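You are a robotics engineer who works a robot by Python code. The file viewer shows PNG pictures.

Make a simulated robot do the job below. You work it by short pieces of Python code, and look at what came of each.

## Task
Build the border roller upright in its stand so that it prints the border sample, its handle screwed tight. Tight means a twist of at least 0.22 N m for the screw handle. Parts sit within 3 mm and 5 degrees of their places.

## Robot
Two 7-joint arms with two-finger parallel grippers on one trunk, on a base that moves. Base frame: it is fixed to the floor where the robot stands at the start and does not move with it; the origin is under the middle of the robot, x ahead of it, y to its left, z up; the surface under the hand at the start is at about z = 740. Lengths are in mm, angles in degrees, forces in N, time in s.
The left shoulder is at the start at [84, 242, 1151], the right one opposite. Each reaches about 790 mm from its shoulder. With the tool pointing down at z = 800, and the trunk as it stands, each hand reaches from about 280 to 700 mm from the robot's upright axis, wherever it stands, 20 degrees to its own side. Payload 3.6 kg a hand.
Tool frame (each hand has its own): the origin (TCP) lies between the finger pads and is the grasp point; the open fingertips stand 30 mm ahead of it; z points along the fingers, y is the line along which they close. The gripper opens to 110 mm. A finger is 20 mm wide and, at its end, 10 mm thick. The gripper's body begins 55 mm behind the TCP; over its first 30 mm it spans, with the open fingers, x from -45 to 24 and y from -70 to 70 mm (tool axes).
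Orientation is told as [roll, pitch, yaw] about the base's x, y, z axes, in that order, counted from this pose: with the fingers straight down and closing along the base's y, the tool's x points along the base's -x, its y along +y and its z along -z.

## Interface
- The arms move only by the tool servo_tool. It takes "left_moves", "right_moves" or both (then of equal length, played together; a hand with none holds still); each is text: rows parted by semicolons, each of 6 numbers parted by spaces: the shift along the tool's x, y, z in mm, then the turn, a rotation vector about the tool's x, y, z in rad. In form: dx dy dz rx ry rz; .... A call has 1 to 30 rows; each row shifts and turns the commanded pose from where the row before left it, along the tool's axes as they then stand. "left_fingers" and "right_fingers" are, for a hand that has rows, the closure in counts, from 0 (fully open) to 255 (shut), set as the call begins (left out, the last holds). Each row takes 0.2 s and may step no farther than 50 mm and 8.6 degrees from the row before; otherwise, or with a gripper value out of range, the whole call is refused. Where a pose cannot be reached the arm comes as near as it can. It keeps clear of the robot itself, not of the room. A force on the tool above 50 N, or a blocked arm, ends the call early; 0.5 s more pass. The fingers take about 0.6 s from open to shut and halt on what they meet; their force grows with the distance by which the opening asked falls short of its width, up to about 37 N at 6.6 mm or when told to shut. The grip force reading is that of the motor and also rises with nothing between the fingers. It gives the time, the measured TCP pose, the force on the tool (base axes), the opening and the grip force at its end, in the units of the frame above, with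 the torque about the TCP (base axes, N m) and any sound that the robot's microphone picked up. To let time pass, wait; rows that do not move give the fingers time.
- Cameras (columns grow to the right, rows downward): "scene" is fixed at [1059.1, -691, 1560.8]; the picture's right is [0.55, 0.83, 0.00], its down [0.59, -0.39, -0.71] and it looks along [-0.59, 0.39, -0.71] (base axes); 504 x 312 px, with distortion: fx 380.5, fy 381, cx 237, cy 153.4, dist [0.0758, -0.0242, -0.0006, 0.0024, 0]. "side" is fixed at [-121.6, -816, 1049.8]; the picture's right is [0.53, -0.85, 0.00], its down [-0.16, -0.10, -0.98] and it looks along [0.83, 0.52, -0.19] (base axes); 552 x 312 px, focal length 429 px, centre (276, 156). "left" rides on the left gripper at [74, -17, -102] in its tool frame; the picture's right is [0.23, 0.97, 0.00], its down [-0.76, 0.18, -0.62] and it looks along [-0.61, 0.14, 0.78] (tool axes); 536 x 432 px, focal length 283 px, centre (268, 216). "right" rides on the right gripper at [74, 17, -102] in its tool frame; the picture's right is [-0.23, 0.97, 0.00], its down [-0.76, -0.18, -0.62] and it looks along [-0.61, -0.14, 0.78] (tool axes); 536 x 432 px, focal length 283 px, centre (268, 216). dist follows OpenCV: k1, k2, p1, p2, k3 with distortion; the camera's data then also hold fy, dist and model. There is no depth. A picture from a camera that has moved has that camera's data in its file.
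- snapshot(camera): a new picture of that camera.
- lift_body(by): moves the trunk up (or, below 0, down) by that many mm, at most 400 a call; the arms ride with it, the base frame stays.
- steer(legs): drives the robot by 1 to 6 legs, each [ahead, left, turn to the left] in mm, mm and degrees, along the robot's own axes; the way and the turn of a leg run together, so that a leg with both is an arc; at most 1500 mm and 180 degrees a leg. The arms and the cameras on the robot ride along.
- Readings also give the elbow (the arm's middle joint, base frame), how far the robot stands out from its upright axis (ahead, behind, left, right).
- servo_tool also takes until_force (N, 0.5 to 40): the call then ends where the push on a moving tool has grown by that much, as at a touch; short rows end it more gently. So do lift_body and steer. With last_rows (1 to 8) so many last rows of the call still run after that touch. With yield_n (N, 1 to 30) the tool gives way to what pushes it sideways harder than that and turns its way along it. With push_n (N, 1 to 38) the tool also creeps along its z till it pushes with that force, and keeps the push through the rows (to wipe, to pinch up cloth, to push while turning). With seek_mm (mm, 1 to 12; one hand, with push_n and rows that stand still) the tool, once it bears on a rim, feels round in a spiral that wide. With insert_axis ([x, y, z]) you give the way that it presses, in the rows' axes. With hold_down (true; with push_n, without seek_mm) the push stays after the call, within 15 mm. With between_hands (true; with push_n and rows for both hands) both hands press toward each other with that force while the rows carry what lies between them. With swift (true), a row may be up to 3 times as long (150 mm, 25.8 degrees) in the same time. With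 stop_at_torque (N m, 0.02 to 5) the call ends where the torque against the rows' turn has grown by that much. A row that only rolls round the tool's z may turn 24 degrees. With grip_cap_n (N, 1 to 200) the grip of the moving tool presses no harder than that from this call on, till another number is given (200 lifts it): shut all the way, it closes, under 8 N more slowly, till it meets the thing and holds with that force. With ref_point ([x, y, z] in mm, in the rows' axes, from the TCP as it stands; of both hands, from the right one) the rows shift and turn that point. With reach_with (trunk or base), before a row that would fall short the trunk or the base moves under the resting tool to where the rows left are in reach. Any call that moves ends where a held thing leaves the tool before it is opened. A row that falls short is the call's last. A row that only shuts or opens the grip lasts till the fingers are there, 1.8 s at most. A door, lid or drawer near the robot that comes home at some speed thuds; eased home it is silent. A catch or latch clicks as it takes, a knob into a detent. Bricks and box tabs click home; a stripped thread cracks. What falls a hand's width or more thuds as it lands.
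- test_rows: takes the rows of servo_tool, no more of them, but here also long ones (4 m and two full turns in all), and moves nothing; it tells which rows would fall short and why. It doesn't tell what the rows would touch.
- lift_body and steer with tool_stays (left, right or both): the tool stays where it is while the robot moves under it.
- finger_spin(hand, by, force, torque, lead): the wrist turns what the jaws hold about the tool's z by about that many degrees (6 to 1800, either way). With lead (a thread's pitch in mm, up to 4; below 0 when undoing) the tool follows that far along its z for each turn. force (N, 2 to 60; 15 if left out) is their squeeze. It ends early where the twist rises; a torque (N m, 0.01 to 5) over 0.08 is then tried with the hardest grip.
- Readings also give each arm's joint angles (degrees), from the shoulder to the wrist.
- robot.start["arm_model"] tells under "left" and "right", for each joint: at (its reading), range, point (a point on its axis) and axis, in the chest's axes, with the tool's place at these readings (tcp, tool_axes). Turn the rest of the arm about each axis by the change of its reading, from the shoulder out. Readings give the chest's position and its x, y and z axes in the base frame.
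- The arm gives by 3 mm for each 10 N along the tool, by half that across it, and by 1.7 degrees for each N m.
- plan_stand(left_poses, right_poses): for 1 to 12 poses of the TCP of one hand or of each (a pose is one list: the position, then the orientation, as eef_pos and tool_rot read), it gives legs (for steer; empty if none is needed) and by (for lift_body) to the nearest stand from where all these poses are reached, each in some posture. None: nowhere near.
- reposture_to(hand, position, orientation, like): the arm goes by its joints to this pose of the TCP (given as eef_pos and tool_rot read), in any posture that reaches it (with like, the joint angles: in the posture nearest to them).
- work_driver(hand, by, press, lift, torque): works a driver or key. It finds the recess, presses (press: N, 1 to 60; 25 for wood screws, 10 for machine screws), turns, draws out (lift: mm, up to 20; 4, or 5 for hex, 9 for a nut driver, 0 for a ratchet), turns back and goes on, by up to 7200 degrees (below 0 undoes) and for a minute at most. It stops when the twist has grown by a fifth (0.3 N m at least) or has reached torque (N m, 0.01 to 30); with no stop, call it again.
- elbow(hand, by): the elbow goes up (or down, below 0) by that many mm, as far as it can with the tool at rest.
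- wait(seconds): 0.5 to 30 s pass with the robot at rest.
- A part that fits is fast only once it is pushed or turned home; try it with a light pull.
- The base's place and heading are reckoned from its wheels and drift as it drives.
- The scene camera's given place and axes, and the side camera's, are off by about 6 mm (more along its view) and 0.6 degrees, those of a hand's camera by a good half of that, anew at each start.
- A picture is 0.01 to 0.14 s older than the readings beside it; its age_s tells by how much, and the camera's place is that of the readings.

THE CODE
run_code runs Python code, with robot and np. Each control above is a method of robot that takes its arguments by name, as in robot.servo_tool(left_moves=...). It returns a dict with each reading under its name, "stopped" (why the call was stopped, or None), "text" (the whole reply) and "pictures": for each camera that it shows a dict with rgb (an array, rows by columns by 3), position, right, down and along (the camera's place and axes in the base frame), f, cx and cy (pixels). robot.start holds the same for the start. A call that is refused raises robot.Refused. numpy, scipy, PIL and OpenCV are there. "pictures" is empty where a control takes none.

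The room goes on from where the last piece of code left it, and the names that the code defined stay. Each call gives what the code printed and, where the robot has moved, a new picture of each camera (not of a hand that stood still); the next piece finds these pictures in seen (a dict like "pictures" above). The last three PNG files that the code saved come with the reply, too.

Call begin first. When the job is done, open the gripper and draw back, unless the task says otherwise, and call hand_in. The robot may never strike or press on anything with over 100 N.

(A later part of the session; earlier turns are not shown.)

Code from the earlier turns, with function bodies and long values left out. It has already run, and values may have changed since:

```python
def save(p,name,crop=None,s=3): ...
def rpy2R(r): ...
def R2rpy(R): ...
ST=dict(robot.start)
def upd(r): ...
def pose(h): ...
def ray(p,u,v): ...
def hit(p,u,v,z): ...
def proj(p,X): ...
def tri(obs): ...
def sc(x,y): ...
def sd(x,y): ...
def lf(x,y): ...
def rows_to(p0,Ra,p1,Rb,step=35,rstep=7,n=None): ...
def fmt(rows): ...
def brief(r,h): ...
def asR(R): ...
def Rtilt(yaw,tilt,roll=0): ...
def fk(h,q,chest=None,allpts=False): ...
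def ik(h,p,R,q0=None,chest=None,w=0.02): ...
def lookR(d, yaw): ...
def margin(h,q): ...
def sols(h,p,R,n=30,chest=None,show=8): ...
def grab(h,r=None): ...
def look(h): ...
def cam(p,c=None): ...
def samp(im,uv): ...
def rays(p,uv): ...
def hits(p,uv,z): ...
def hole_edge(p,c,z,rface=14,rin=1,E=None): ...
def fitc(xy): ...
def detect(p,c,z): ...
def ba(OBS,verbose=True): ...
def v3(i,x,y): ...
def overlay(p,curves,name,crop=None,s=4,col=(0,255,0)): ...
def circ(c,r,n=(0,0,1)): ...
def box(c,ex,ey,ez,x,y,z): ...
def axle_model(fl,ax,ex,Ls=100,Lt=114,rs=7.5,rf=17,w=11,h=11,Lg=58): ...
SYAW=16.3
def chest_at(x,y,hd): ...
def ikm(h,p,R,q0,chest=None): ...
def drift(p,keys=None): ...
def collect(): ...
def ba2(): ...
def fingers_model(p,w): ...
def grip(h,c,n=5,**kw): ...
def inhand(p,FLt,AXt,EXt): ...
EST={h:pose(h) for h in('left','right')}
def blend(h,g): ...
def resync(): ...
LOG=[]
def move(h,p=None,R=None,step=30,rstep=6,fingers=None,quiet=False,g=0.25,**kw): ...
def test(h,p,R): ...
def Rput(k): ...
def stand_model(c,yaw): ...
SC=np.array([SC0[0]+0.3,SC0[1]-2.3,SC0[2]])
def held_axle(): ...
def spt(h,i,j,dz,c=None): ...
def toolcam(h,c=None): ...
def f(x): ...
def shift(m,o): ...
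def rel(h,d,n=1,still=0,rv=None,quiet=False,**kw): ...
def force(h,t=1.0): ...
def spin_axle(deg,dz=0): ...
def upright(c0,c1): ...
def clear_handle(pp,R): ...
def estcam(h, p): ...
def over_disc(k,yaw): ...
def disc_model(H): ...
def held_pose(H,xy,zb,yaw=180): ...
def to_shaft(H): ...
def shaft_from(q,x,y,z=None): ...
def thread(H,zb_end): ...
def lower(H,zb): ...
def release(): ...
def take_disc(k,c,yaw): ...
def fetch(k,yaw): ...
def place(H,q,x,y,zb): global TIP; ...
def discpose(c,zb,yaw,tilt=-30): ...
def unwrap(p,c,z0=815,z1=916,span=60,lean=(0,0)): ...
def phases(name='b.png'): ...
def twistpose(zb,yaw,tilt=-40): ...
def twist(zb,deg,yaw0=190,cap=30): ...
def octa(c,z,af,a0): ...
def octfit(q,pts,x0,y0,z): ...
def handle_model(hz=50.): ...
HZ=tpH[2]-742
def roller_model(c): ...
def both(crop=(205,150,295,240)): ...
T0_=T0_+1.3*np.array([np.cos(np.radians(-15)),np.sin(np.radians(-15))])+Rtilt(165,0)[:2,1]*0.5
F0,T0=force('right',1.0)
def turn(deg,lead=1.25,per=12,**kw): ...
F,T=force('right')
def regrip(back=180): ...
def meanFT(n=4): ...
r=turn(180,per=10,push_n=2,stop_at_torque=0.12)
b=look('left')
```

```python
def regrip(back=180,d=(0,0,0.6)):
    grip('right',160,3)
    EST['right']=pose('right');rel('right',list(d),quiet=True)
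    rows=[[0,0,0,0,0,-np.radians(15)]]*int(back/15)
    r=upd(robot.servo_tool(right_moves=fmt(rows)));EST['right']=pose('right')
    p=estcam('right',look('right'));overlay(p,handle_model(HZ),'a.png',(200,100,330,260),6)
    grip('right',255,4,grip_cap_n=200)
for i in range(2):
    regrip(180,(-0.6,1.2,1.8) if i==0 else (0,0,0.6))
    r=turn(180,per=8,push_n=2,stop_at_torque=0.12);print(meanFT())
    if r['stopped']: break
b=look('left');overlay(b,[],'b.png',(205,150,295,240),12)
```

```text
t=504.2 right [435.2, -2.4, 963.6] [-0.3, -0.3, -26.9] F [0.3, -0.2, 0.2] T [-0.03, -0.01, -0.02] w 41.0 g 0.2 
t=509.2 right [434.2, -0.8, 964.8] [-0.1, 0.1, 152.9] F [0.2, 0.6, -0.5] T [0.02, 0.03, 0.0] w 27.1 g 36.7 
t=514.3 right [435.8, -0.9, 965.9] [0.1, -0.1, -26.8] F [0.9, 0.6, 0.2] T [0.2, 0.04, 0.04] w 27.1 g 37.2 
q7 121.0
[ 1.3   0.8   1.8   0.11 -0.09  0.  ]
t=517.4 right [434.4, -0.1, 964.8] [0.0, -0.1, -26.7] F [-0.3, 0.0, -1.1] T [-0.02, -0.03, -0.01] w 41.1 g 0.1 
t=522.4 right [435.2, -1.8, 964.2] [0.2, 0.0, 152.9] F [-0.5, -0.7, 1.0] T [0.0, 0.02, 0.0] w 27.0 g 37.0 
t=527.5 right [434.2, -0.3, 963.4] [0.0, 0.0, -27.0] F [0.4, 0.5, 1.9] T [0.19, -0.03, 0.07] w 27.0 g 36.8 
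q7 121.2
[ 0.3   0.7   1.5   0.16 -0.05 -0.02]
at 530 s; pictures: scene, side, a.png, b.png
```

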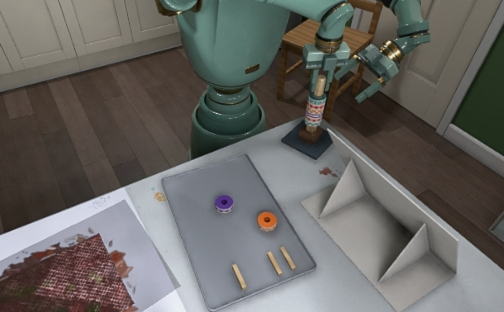

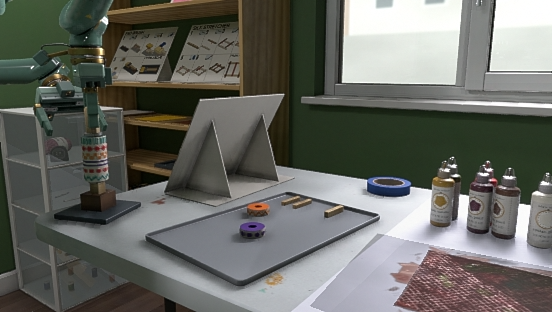

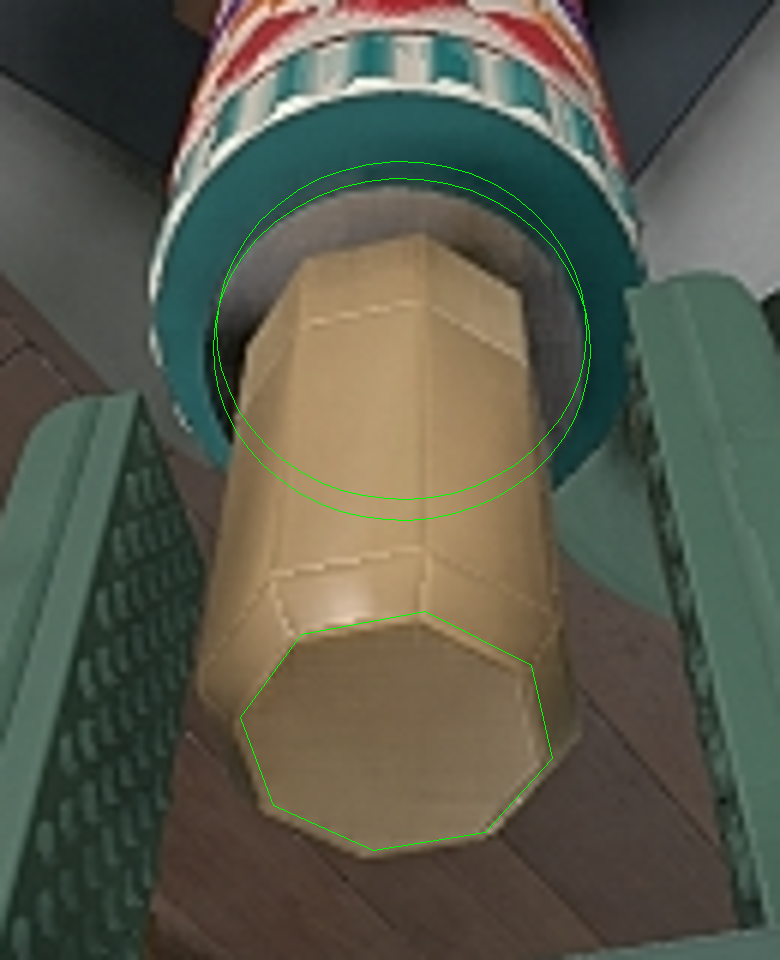

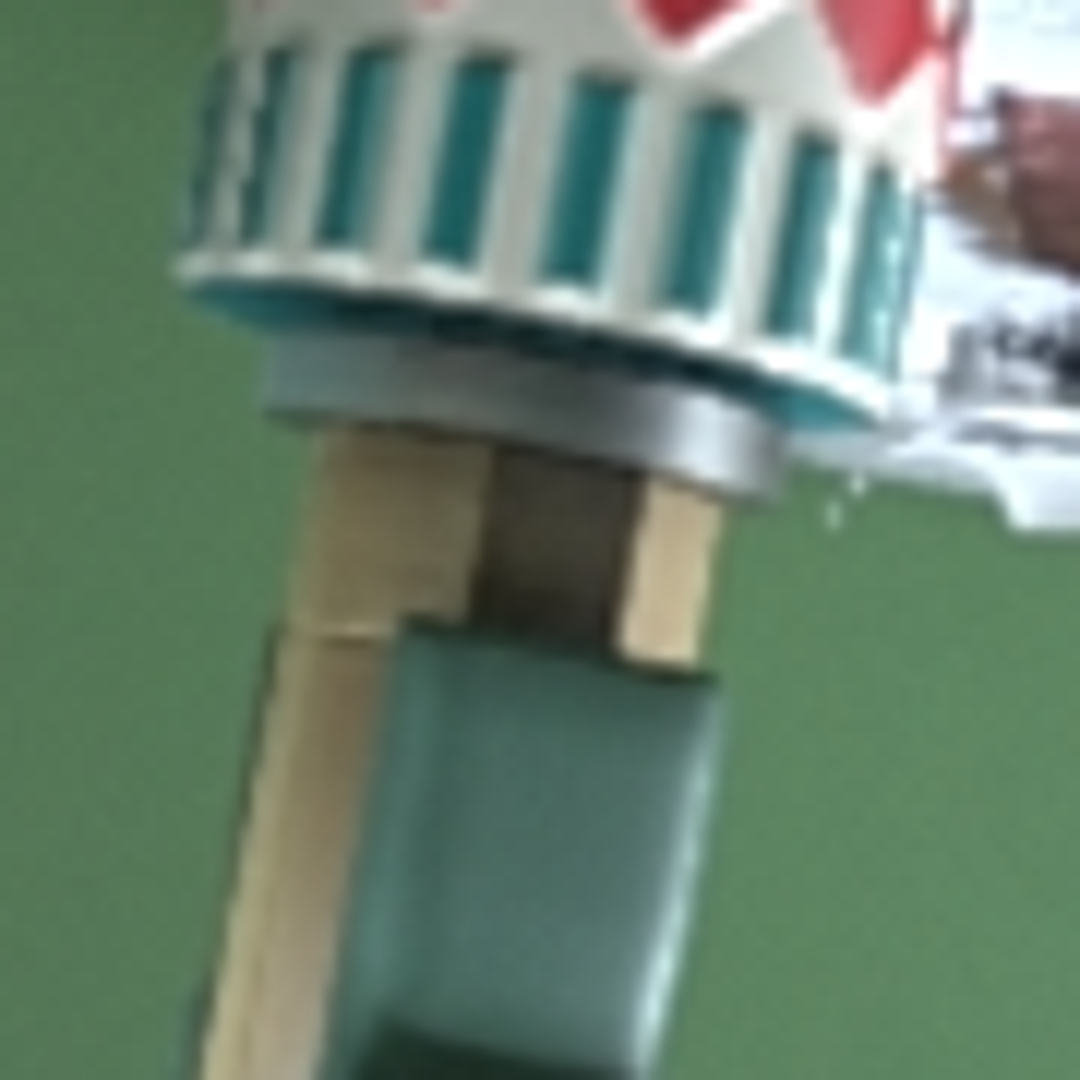

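```python
stopped=False
for i in range(3):
    regrip(180,(0,0.3,0.6))
    for j in range(2):
        r=turn(90,per=3,push_n=2,stop_at_torque=0.1)
        if r['stopped']: stopped=True;break
    m_=meanFT();print(m_)
    if stopped or m_[5]>0.1: break
b=look('left');overlay(b,[],'b.png',(205,150,295,240),12);overlay(b,[],'c.png',(180,0,380,270),4)
```

```text
t=531.0 right [434.3, -0.2, 963.4] [-0.1, 0.0, -26.8] F [0.1, 0.3, 0.1] T [-0.01, 0.0, -0.02] w 40.8 g 0.2 
t=536.2 right [434.9, -0.1, 965.2] [0.0, -0.1, 152.8] F [-0.6, -0.1, -0.8] T [-0.04, 0.0, -0.01] w 26.8 g 37.0 
t=542.6 right [435.0, -0.1, 964.9] [-0.2, -0.3, 63.0] F [2.2, 1.8, 0.9] T [0.21, -0.12, 0.04] w 26.8 g 37.2 
q7 45.7
t=549.1 right [434.0, -0.2, 963.4] [0.0, -0.5, -27.0] F [1.0, 0.2, 1.2] T [0.03, -0.17, -0.01] w 26.8 g 36.9 
q7 121.6
[ 0.8  -0.25  2.    0.   -0.13  0.04]
t=552.2 right [433.7, 0.2, 962.9] [0.1, -0.4, -27.0] F [-0.4, 0.6, 0.4] T [-0.03, 0.01, 0.01] w 40.9 g 0.0 
t=557.1 right [433.0, -0.4, 963.6] [0.1, 0.3, 153.0] F [0.3, -0.6, 1.3] T [0.02, -0.04, 0.02] w 27.1 g 37.2 
t=563.5 right [433.4, -0.1, 963.3] [-0.4, -0.1, 62.8] F [-0.1, -0.3, 0.7] T [-0.05, -0.01, 0.03] w 27.1 g 36.4 
q7 45.9
t=569.9 right [433.9, -0.8, 962.6] [-0.2, -0.3, -26.9] F [0.9, -1.1, 1.0] T [-0.07, -0.05, 0.01] w 27.1 g 36.8 
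q7 121.7
[ 0.75 -0.9   1.6  -0.1  -0.06  0.04]
t=572.9 right [433.5, -0.2, 960.7] [-0.2, 0.1, -26.9] F [-0.2, -0.6, -0.6] T [0.04, 0.02, 0.02] w 40.8 g 0.1 
t=578.1 right [433.5, -0.4, 960.4] [-0.1, 0.0, 152.7] F [-0.2, 0.5, -0.3] T [0.06, 0.03, 0.02] w 26.7 g 37.1 
t=584.5 right [434.0, 0.6, 960.9] [-0.7, -0.2, 63.1] F [0.7, 0.4, 4.5] T [-0.03, -0.14, 0.05] w 26.7 g 37.1 
q7 46.2
t=590.9 right [433.2, 0.8, 962.4] [-0.3, -0.4, -27.0] F [1.0, -0.5, 2.2] T [-0.09, -0.1, 0.06] w 26.7 g 36.9 
q7 121.8
[ 0.25 -0.45  1.95 -0.1  -0.05  0.05]
at 593 s; pictures: scene, right, side, a.png, b.png, c.png
```

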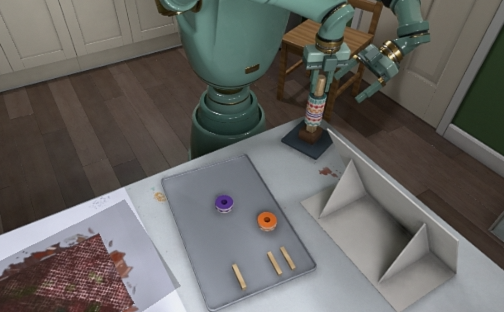

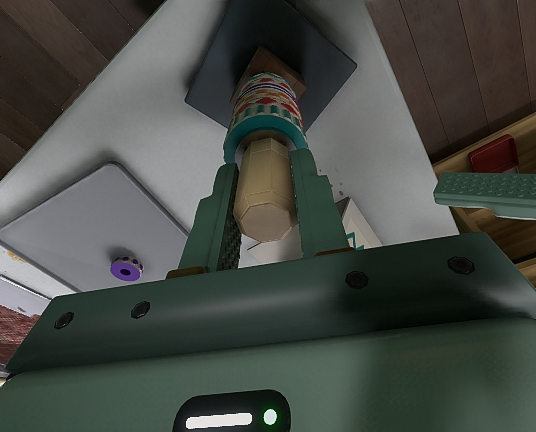

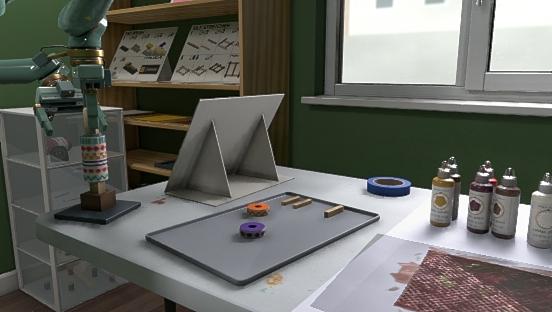

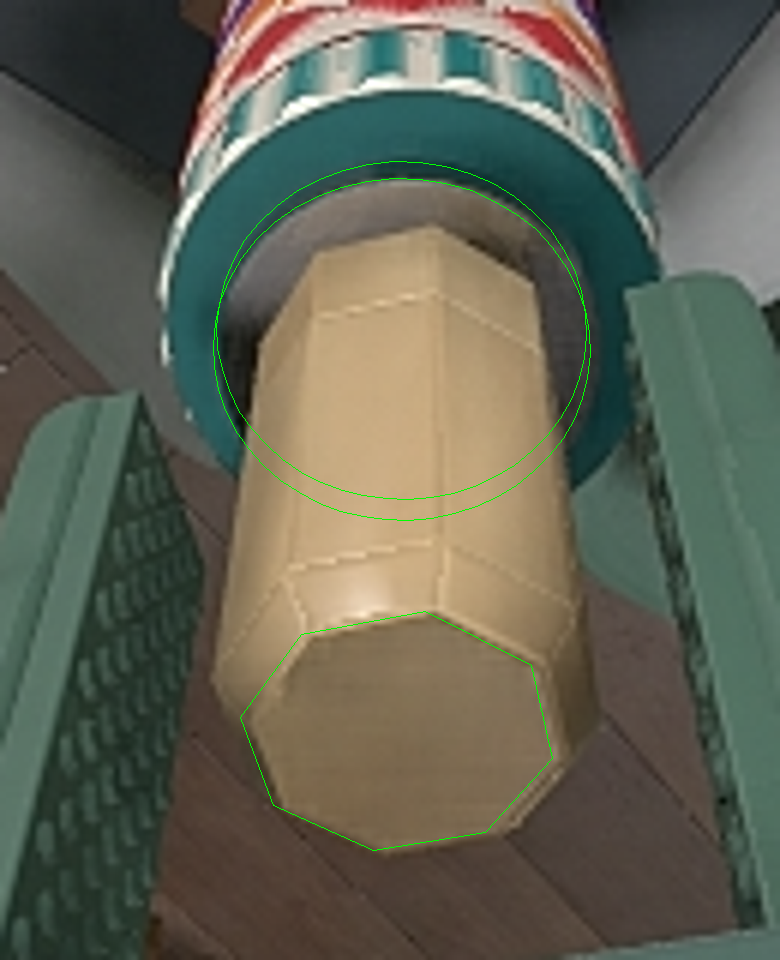

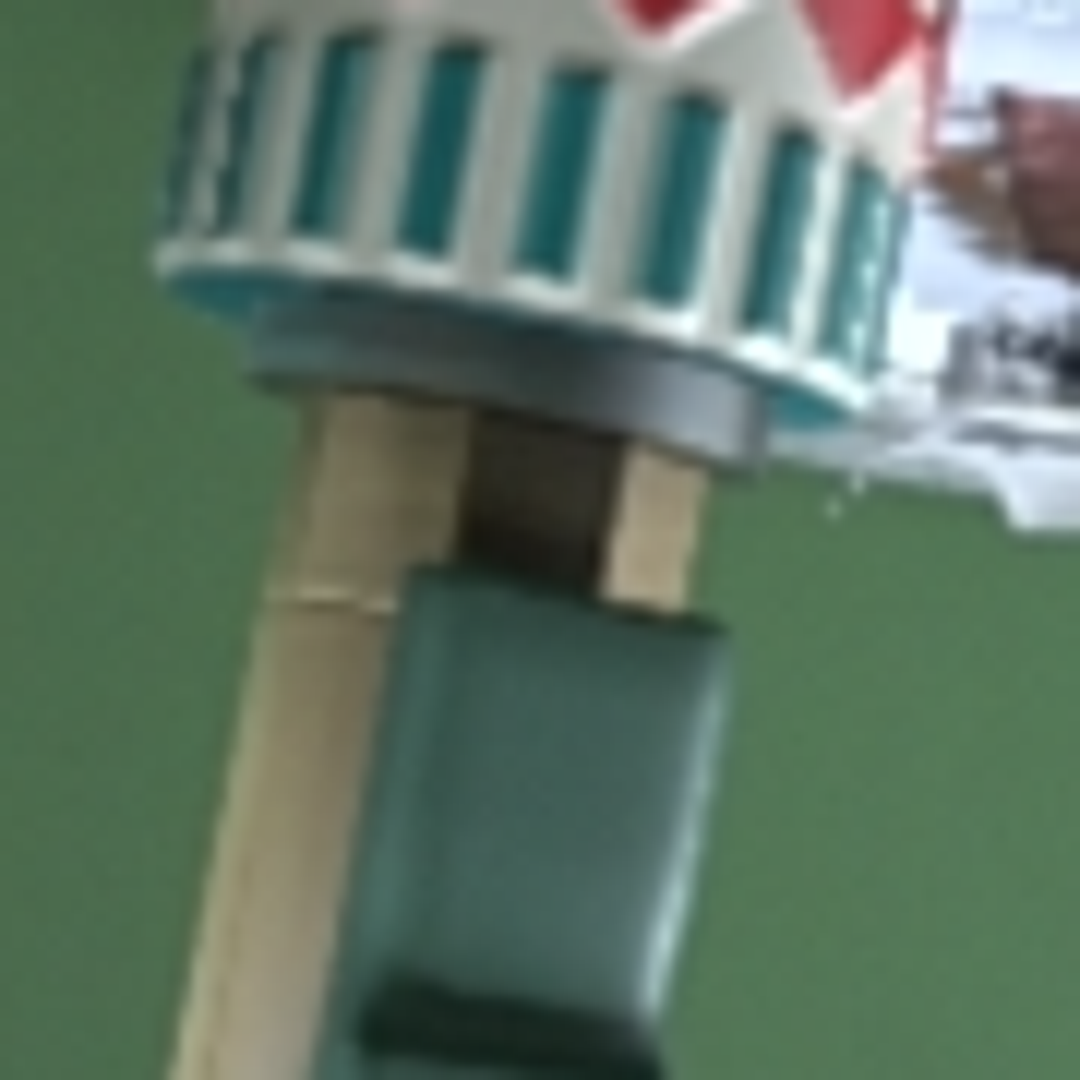

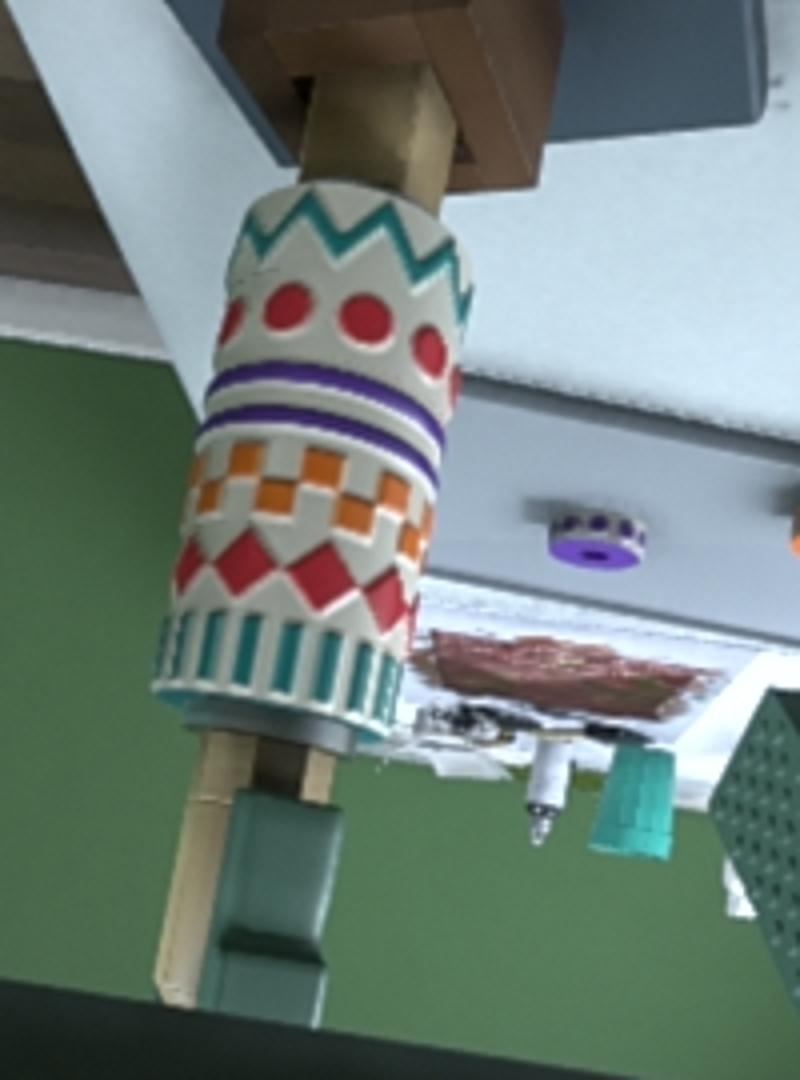

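```python
regrip(180,(1.2,-0.8,1.5))
for j in range(3):
    r=turn(60,per=2,push_n=2,stop_at_torque=0.08)
    if r['stopped']: break
    if r['right_ft_torque'][2]>0.12: break
print(meanFT(6))
b=look('left');overlay(b,[],'b.png',(205,150,295,240),12);overlay(b,[],'c.png',(180,0,380,270),4)
```

```text
t=594.4 right [434.3, 0.2, 959.5] [-0.2, -0.2, -27.0] F [-0.7, -0.7, -0.2] T [-0.02, 0.01, -0.03] w 40.8 g 0.0 
t=599.4 right [435.1, -0.4, 962.2] [0.0, 0.3, 153.0] F [0.6, -0.4, 1.9] T [0.12, -0.05, 0.03] w 27.0 g 37.0 
t=606.3 right [434.7, -2.3, 961.8] [-0.2, 0.2, 93.1] F [0.3, 0.7, 1.6] T [-0.1, 0.05, 0.05] w 27.0 g 37.0 
q7 19.7
t=614.6 right [434.1, -1.2, 961.8] [-0.2, 0.3, 45.1] F [0.1, -0.5, 0.0] T [-0.08, -0.03, 0.01] w 27.0 g 37.0 STOP:stopped in row 25 (right hand): the torque grew by the amount asked; the commanded pose is now the measured one
q7 61.1
[ 0.35 -0.67  0.13 -0.07 -0.03  0.01]
at 618 s; pictures: scene, right, side, a.png, b.png, c.png
```

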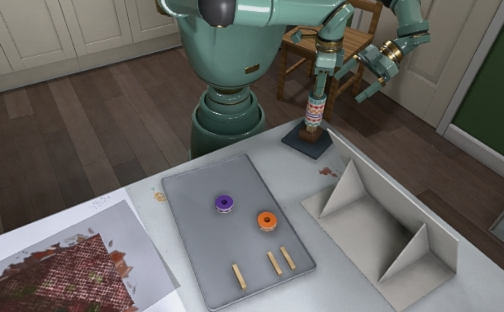

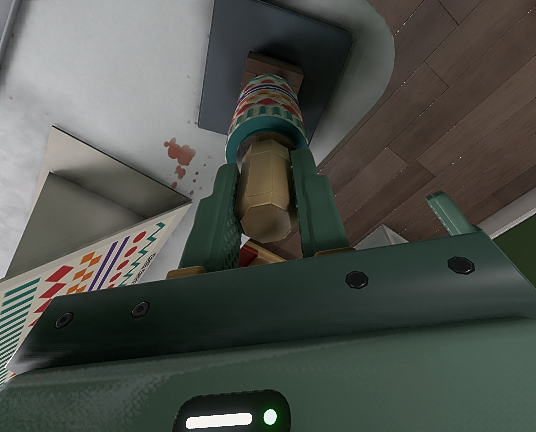

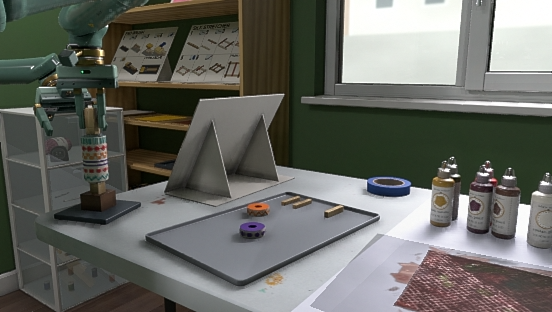

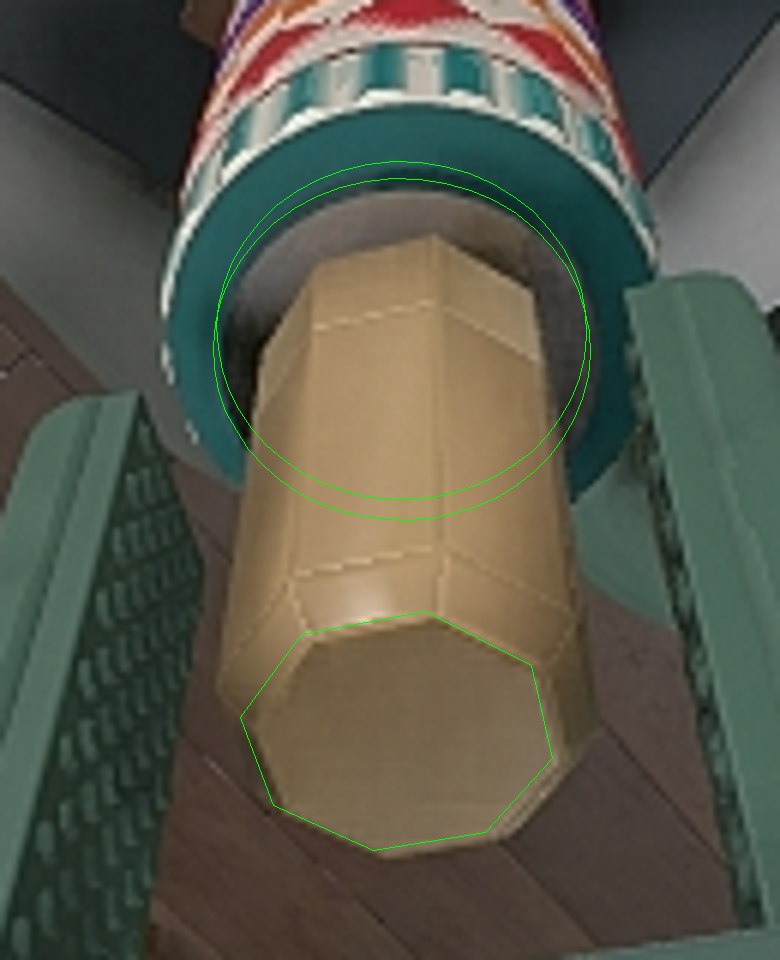

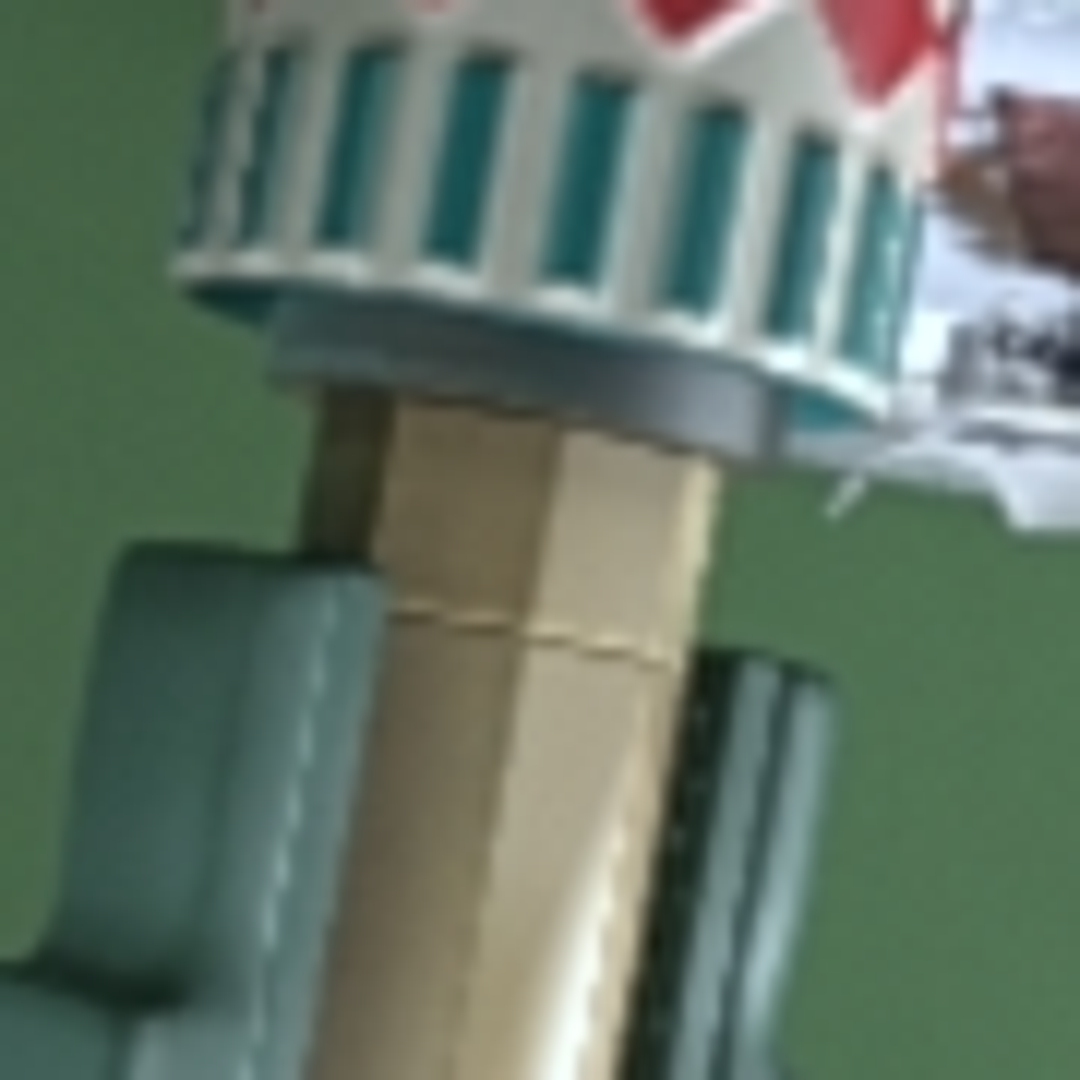

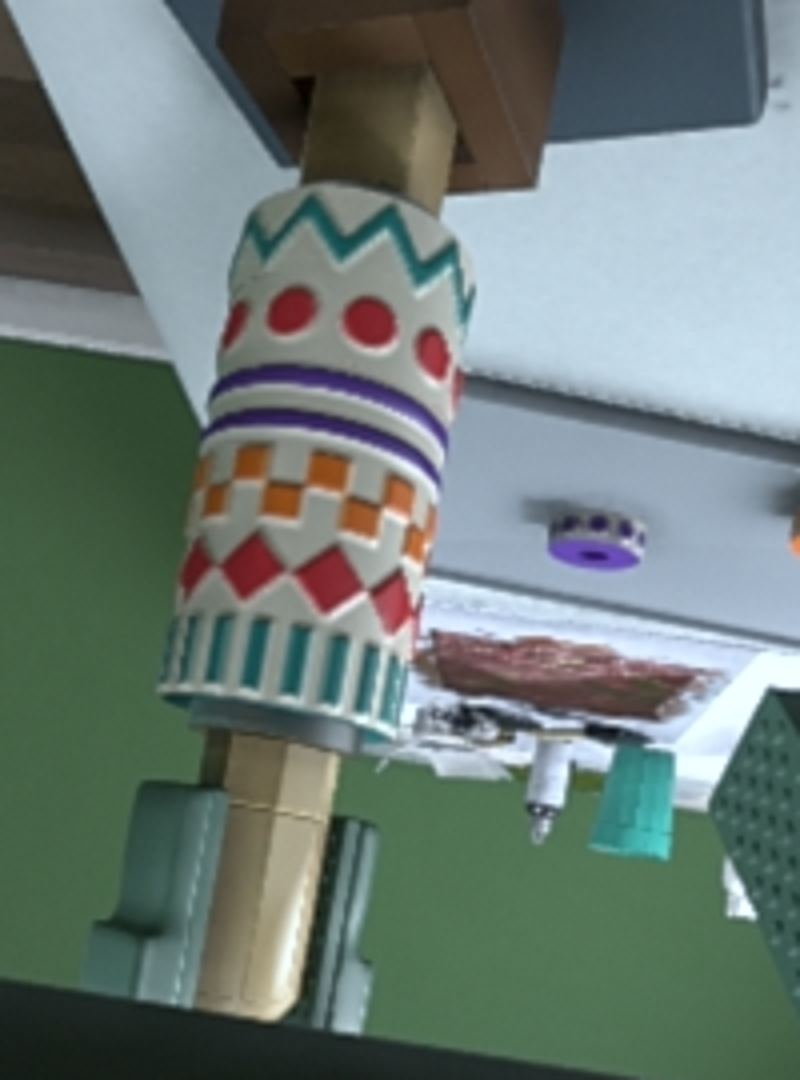

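```python
hL=np.array([np.cos(np.radians(SYAW-90)),np.sin(np.radians(SYAW-90)),0]);RL=Rtilt(SYAW-90,55)
PL=np.array([SC[0],SC[1],786.])-hL*19
move('left',PL-RL[:,2]*130+[0,0,20],RL,step=15,rstep=4,fingers=70)
move('left',PL-RL[:,2]*65,RL,step=6,until_force=4);print(ST['left_joint angles'],ST['left_elbow'])
b=estcam('left',look('left'));overlay(b,stand_model(SC,SYAW)+fingers_model({'tp':EST['left'][0],'tR':EST['left'][1]},ST['left_width']),'a.png',(130,0,400,270),4)
```

```text
t=620.2 left [399.3, 115.5, 881.2] [0.3, -55.2, -73.7] F [0.4, -1.1, 0.0] T [-0.03, 0.02, -0.02] w 79.6 g 0.1 
t=623.7 left [415.1, 64.0, 823.0] [0.0, -55.1, -73.8] F [-0.6, -0.1, 0.0] T [0.0, 0.01, -0.04] w 79.6 g 0.0 
[64.8, 50.0, -82.9, 115.3, 80.7, -30.7, -8.7] [233.9, 460.7, 992.5]
at 624 s; pictures: scene, left, side, a.png
```

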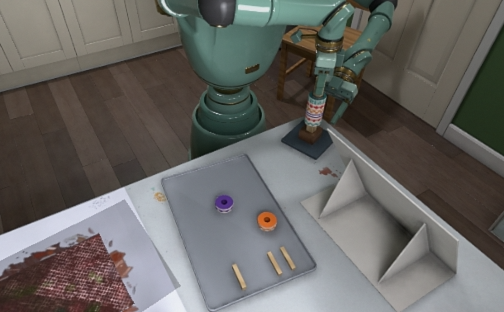

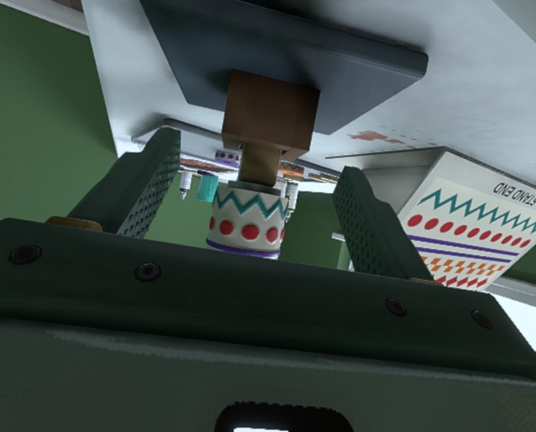

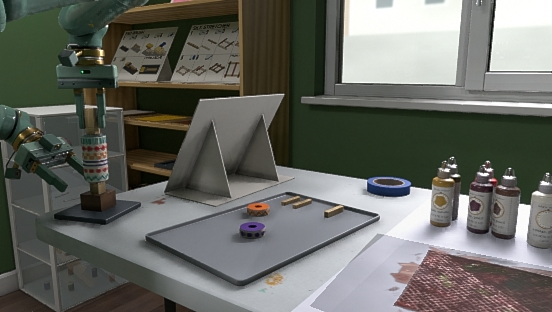

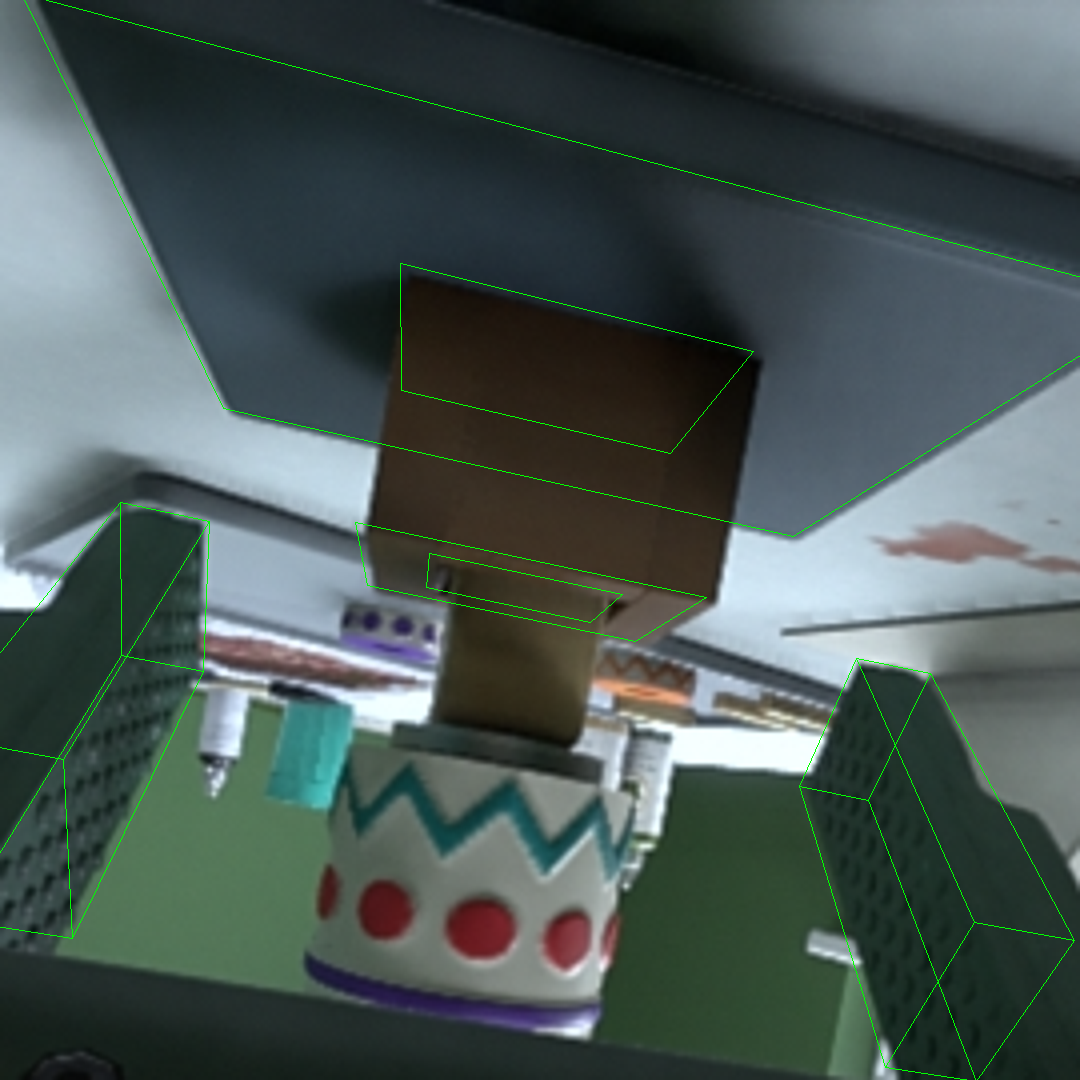

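```python
PL=PL+RL[:,1]*1.5+[0,0,1]
grip('right',160,3)
r=move('left',PL-RL[:,2]*20,RL,step=5,until_force=4,g=0.1)
if not r['stopped']: r=move('left',PL,RL,step=3,until_force=4,g=0.1)
b=estcam('left',look('left'));overlay(b,stand_model(SC,SYAW),'a.png',(130,40,400,270),4)
if not r['stopped']:
    grip('left',255,7,grip_cap_n=7)
    print(force('left'))
    grip('left',255,3,grip_cap_n=200);print(force('left'))
```

```text
t=625.2 right [433.9, -1.1, 961.8] [-0.2, 0.3, 45.1] F [0.0, 1.3, -0.2] T [0.03, 0.0, -0.01] w 40.7 g 0.1 
t=627.4 left [425.9, 30.8, 798.9] [0.2, -55.1, -73.8] F [-0.9, 0.0, -0.1] T [-0.04, 0.02, 0.0] w 79.6 g 0.0 
t=629.3 left [428.4, 17.5, 787.7] [0.2, -55.1, -73.9] F [0.4, -0.9, -0.6] T [0.04, 0.0, -0.02] w 79.6 g 0.0 
t=633.4 left [428.6, 17.4, 787.7] [-0.1, -55.1, -73.6] F [-2.6, -0.9, -0.2] T [0.05, -0.09, 0.05] w 52.1 g 8.0 
(array([-1.8, -0.8,  0.8]), array([ 0.04, -0.09,  0.09]))
t=635.0 left [428.6, 17.8, 787.7] [-0.1, -55.2, -73.9] F [0.6, -3.1, 0.7] T [0.57, -0.14, 0.06] w 52.1 g 36.9 
(array([-2.6,  6.4,  0.6]), array([-0.05,  0.63, -0.8 ]))
at 636 s; pictures: scene, right, left, side, a.png
```

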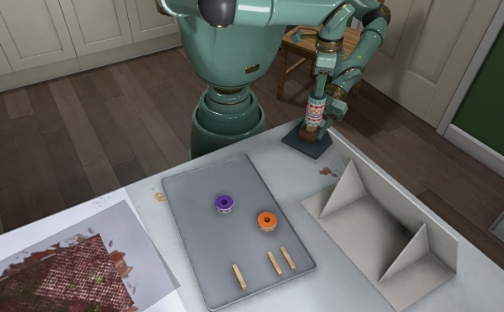

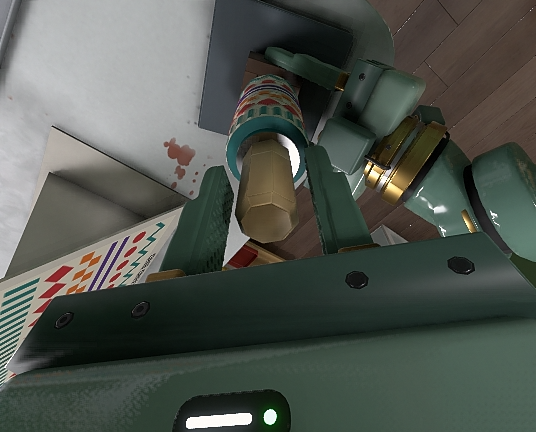

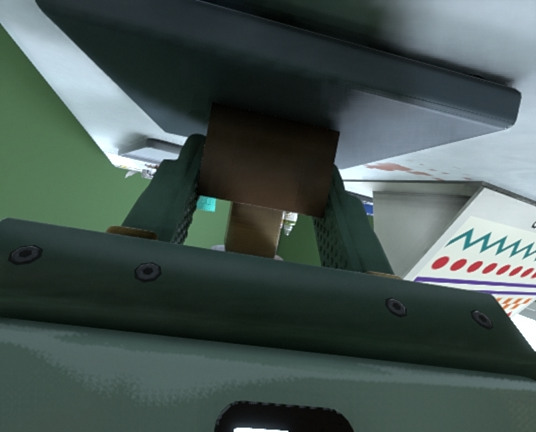

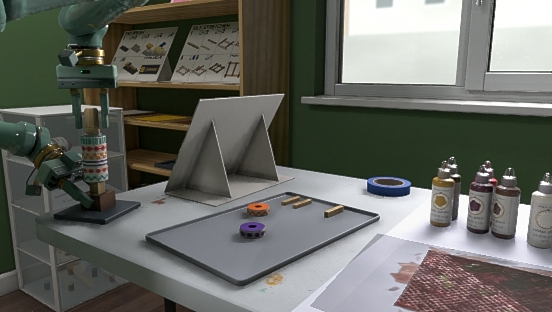

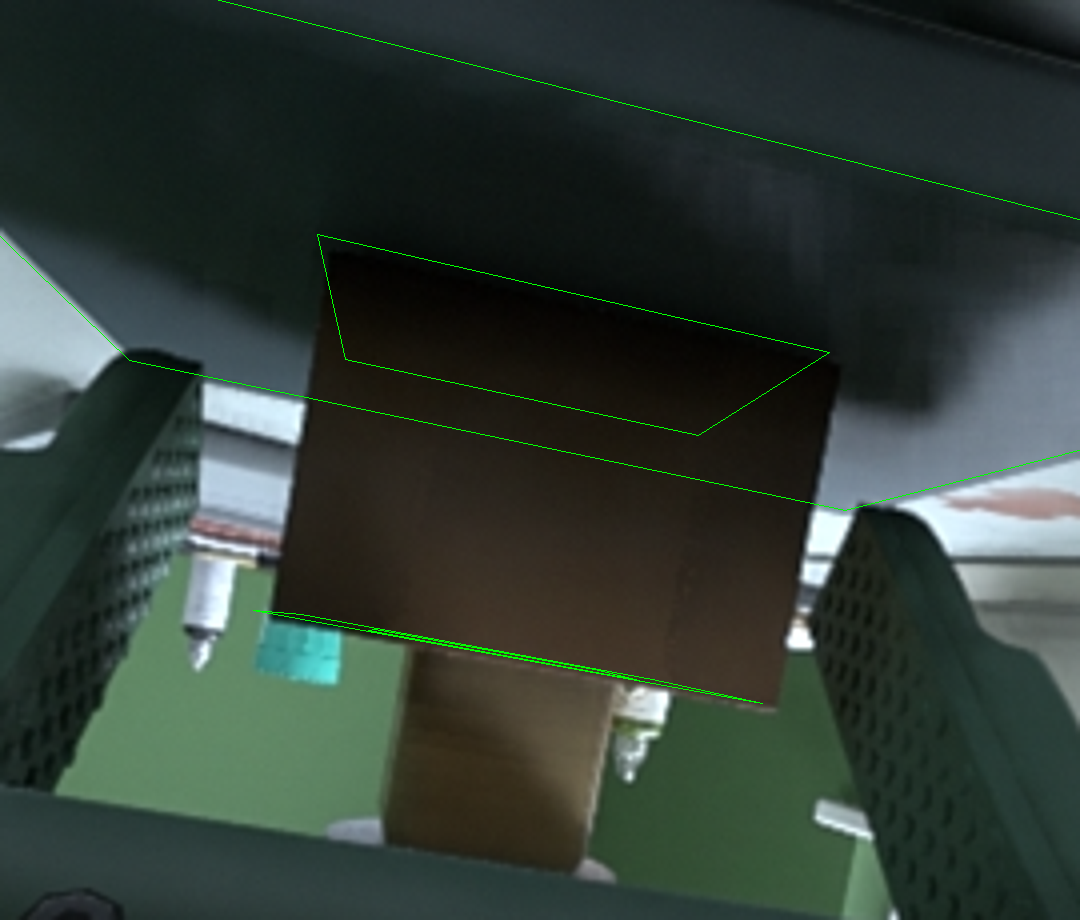

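```python
for i in range(6):
    r=upd(robot.wait(seconds=0.5));brief(r,'left')
```

```text
t=636.5 left [429.0, 16.5, 786.3] [-0.1, -55.1, -73.7] F [-1.8, 3.2, 0.6] T [0.26, 0.11, 0.21] w 51.8 g 37.0 
t=637.0 left [428.8, 16.6, 786.2] [-0.1, -55.1, -73.8] F [-4.0, 4.0, 0.2] T [0.34, -0.43, 0.72] w 51.8 g 37.7 
t=637.5 left [428.9, 17.2, 787.2] [-0.1, -55.1, -73.8] F [-3.3, 4.7, 0.4] T [-0.42, -0.19, -0.04] w 52.0 g 37.0 
t=638.0 left [428.8, 17.2, 787.2] [-0.1, -55.1, -73.8] F [-2.8, 3.2, 0.5] T [-0.33, 0.04, -0.38] w 52.1 g 36.4 
t=638.6 left [428.9, 17.3, 787.2] [-0.1, -55.1, -73.9] F [-3.5, 4.7, -0.2] T [0.35, -0.27, 0.68] w 52.1 g 36.9 
t=639.1 left [428.8, 17.3, 787.2] [0.0, -55.1, -73.6] F [-3.9, 3.0, 0.3] T [-0.35, -0.37, 0.2] w 52.1 g 36.7
at 639 s; pictures: scene, side
```

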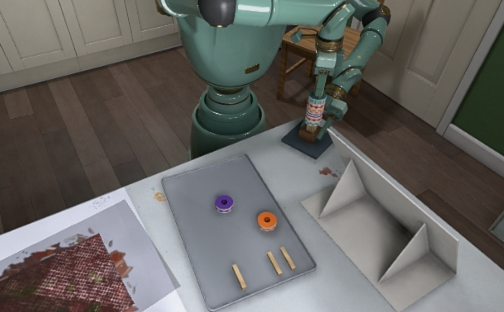

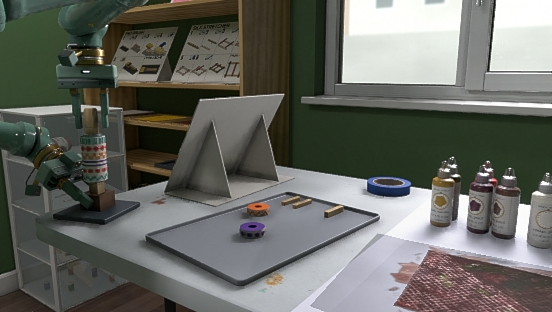

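```python
grip('left',255,4,grip_cap_n=14)
for i in range(4):
    r=upd(robot.wait(seconds=0.5));brief(r,'left')
p=estcam('right',look('right'));overlay(p,handle_model(HZ),'a.png',(200,100,330,260),6)
Z0=meanFT(12);print('right zero',Z0)
```

```text
t=639.9 left [428.8, 17.1, 787.2] [0.1, -54.9, -73.9] F [-3.1, 2.3, 0.2] T [0.11, -0.16, 0.24] w 51.9 g 14.9 
t=640.4 left [428.8, 17.1, 787.1] [0.1, -54.9, -73.9] F [-2.6, 3.6, -0.7] T [-0.05, 0.17, -0.38] w 51.9 g 14.8 
t=640.9 left [428.8, 17.0, 787.1] [0.1, -54.9, -73.9] F [-3.2, 2.8, -0.2] T [0.11, -0.14, 0.29] w 51.9 g 14.7 
t=641.4 left [428.9, 16.9, 787.1] [0.1, -54.9, -73.9] F [-2.8, 3.9, -0.5] T [-0.06, 0.11, -0.33] w 51.9 g 14.9 
t=642.0 left [428.9, 16.8, 787.1] [0.1, -54.9, -73.9] F [-2.4, 2.4, -0.4] T [0.08, -0.11, 0.2] w 51.9 g 15.0 
right zero [ 0.12  0.05 -0.12 -0.01  0.    0.  ]
at 649 s; pictures: scene, side, a.png
```

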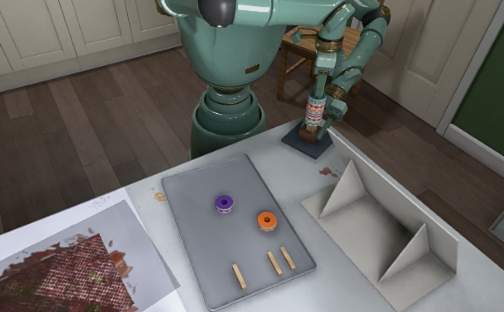

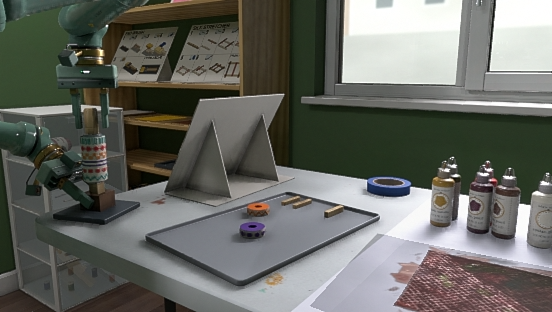

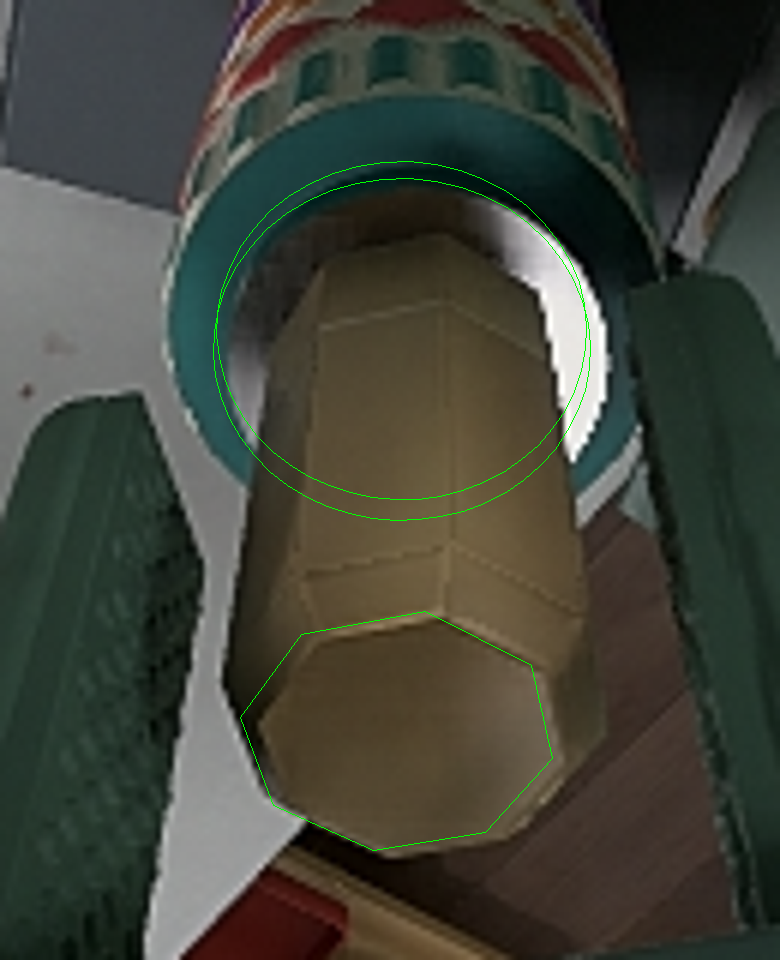

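```python
EST['right']=pose('right');rel('right',EST['right'][1][:,1]*1.0,quiet=True)
grip('right',255,5,grip_cap_n=200)
print(meanFT(3))
def step_turn(deg):
    n=max(1,int(round(deg)));rows=[[0,0,1.25*deg/360/n,0,0,np.radians(deg/n)]]*n
    r=upd(robot.servo_tool(right_moves=fmt(rows)));t1=r['right_ft_torque'][2]
    for l in r['text'].split('\n'):
        if any(w in l.lower() for w in('sound','crack','click','heard')): print(l)
    m=meanFT(3);print('yaw',ST['right_tool_rot'][2],'w',ST['right_width'],'t1',t1,'FT',m,r['stopped']);return m[5]
for i in range(14):
    t=step_turn(2)
    if t>0.2: break
```

```text
t=650.4 right [433.1, 0.2, 962.4] [-0.2, 0.3, 45.1] F [-0.6, 0.1, 1.0] T [-0.01, -0.07, -0.05] w 26.9 g 36.8 
[ 0.07 -0.1   1.03  0.01 -0.01  0.03]
yaw 43.6 w 26.9 t1 0.1 FT [-1.1  -0.2  -0.17  0.01  0.03  0.07] None
yaw 41.4 w 26.9 t1 0.11 FT [-2.43 -0.33  1.2  -0.08  0.29  0.06] None
yaw 39.5 w 26.9 t1 0.13 FT [-2.   -0.17  1.5  -0.05  0.28  0.08] None
yaw 37.4 w 26.9 t1 0.14 FT [-1.53 -0.37  1.93 -0.19  0.12  0.06] None
yaw 35.6 w 26.9 t1 0.1 FT [-1.27 -1.2   1.4  -0.17  0.13  0.07] None
yaw 33.5 w 26.9 t1 0.16 FT [-0.6  -0.2   2.1  -0.02  0.05  0.06] None
yaw 31.5 w 26.9 t1 0.18 FT [-0.57  0.9   1.43  0.08 -0.03  0.05] None
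yaw 29.5 w 26.9 t1 0.13 FT [-0.9   1.77  1.6   0.19  0.14  0.08] None
yaw 27.5 w 26.9 t1 0.13 FT [-1.7   0.43  1.93  0.1   0.2   0.07] None
yaw 25.7 w 26.9 t1 0.13 FT [-2.27  0.77  0.1   0.17  0.29  0.1 ] None
yaw 23.3 w 26.9 t1 0.16 FT [-2.73  0.33  1.17  0.15  0.3   0.08] None
yaw 21.5 w 26.9 t1 0.17 FT [-1.73  0.63  1.67  0.13  0.21  0.07] None
yaw 19.8 w 26.9 t1 0.16 FT [-2.1   0.37  1.5   0.11  0.19  0.09] None
yaw 17.6 w 26.9 t1 0.15 FT [-1.53  1.2   0.9   0.01  0.24  0.09] None
at 682 s; pictures: scene, right, side
```

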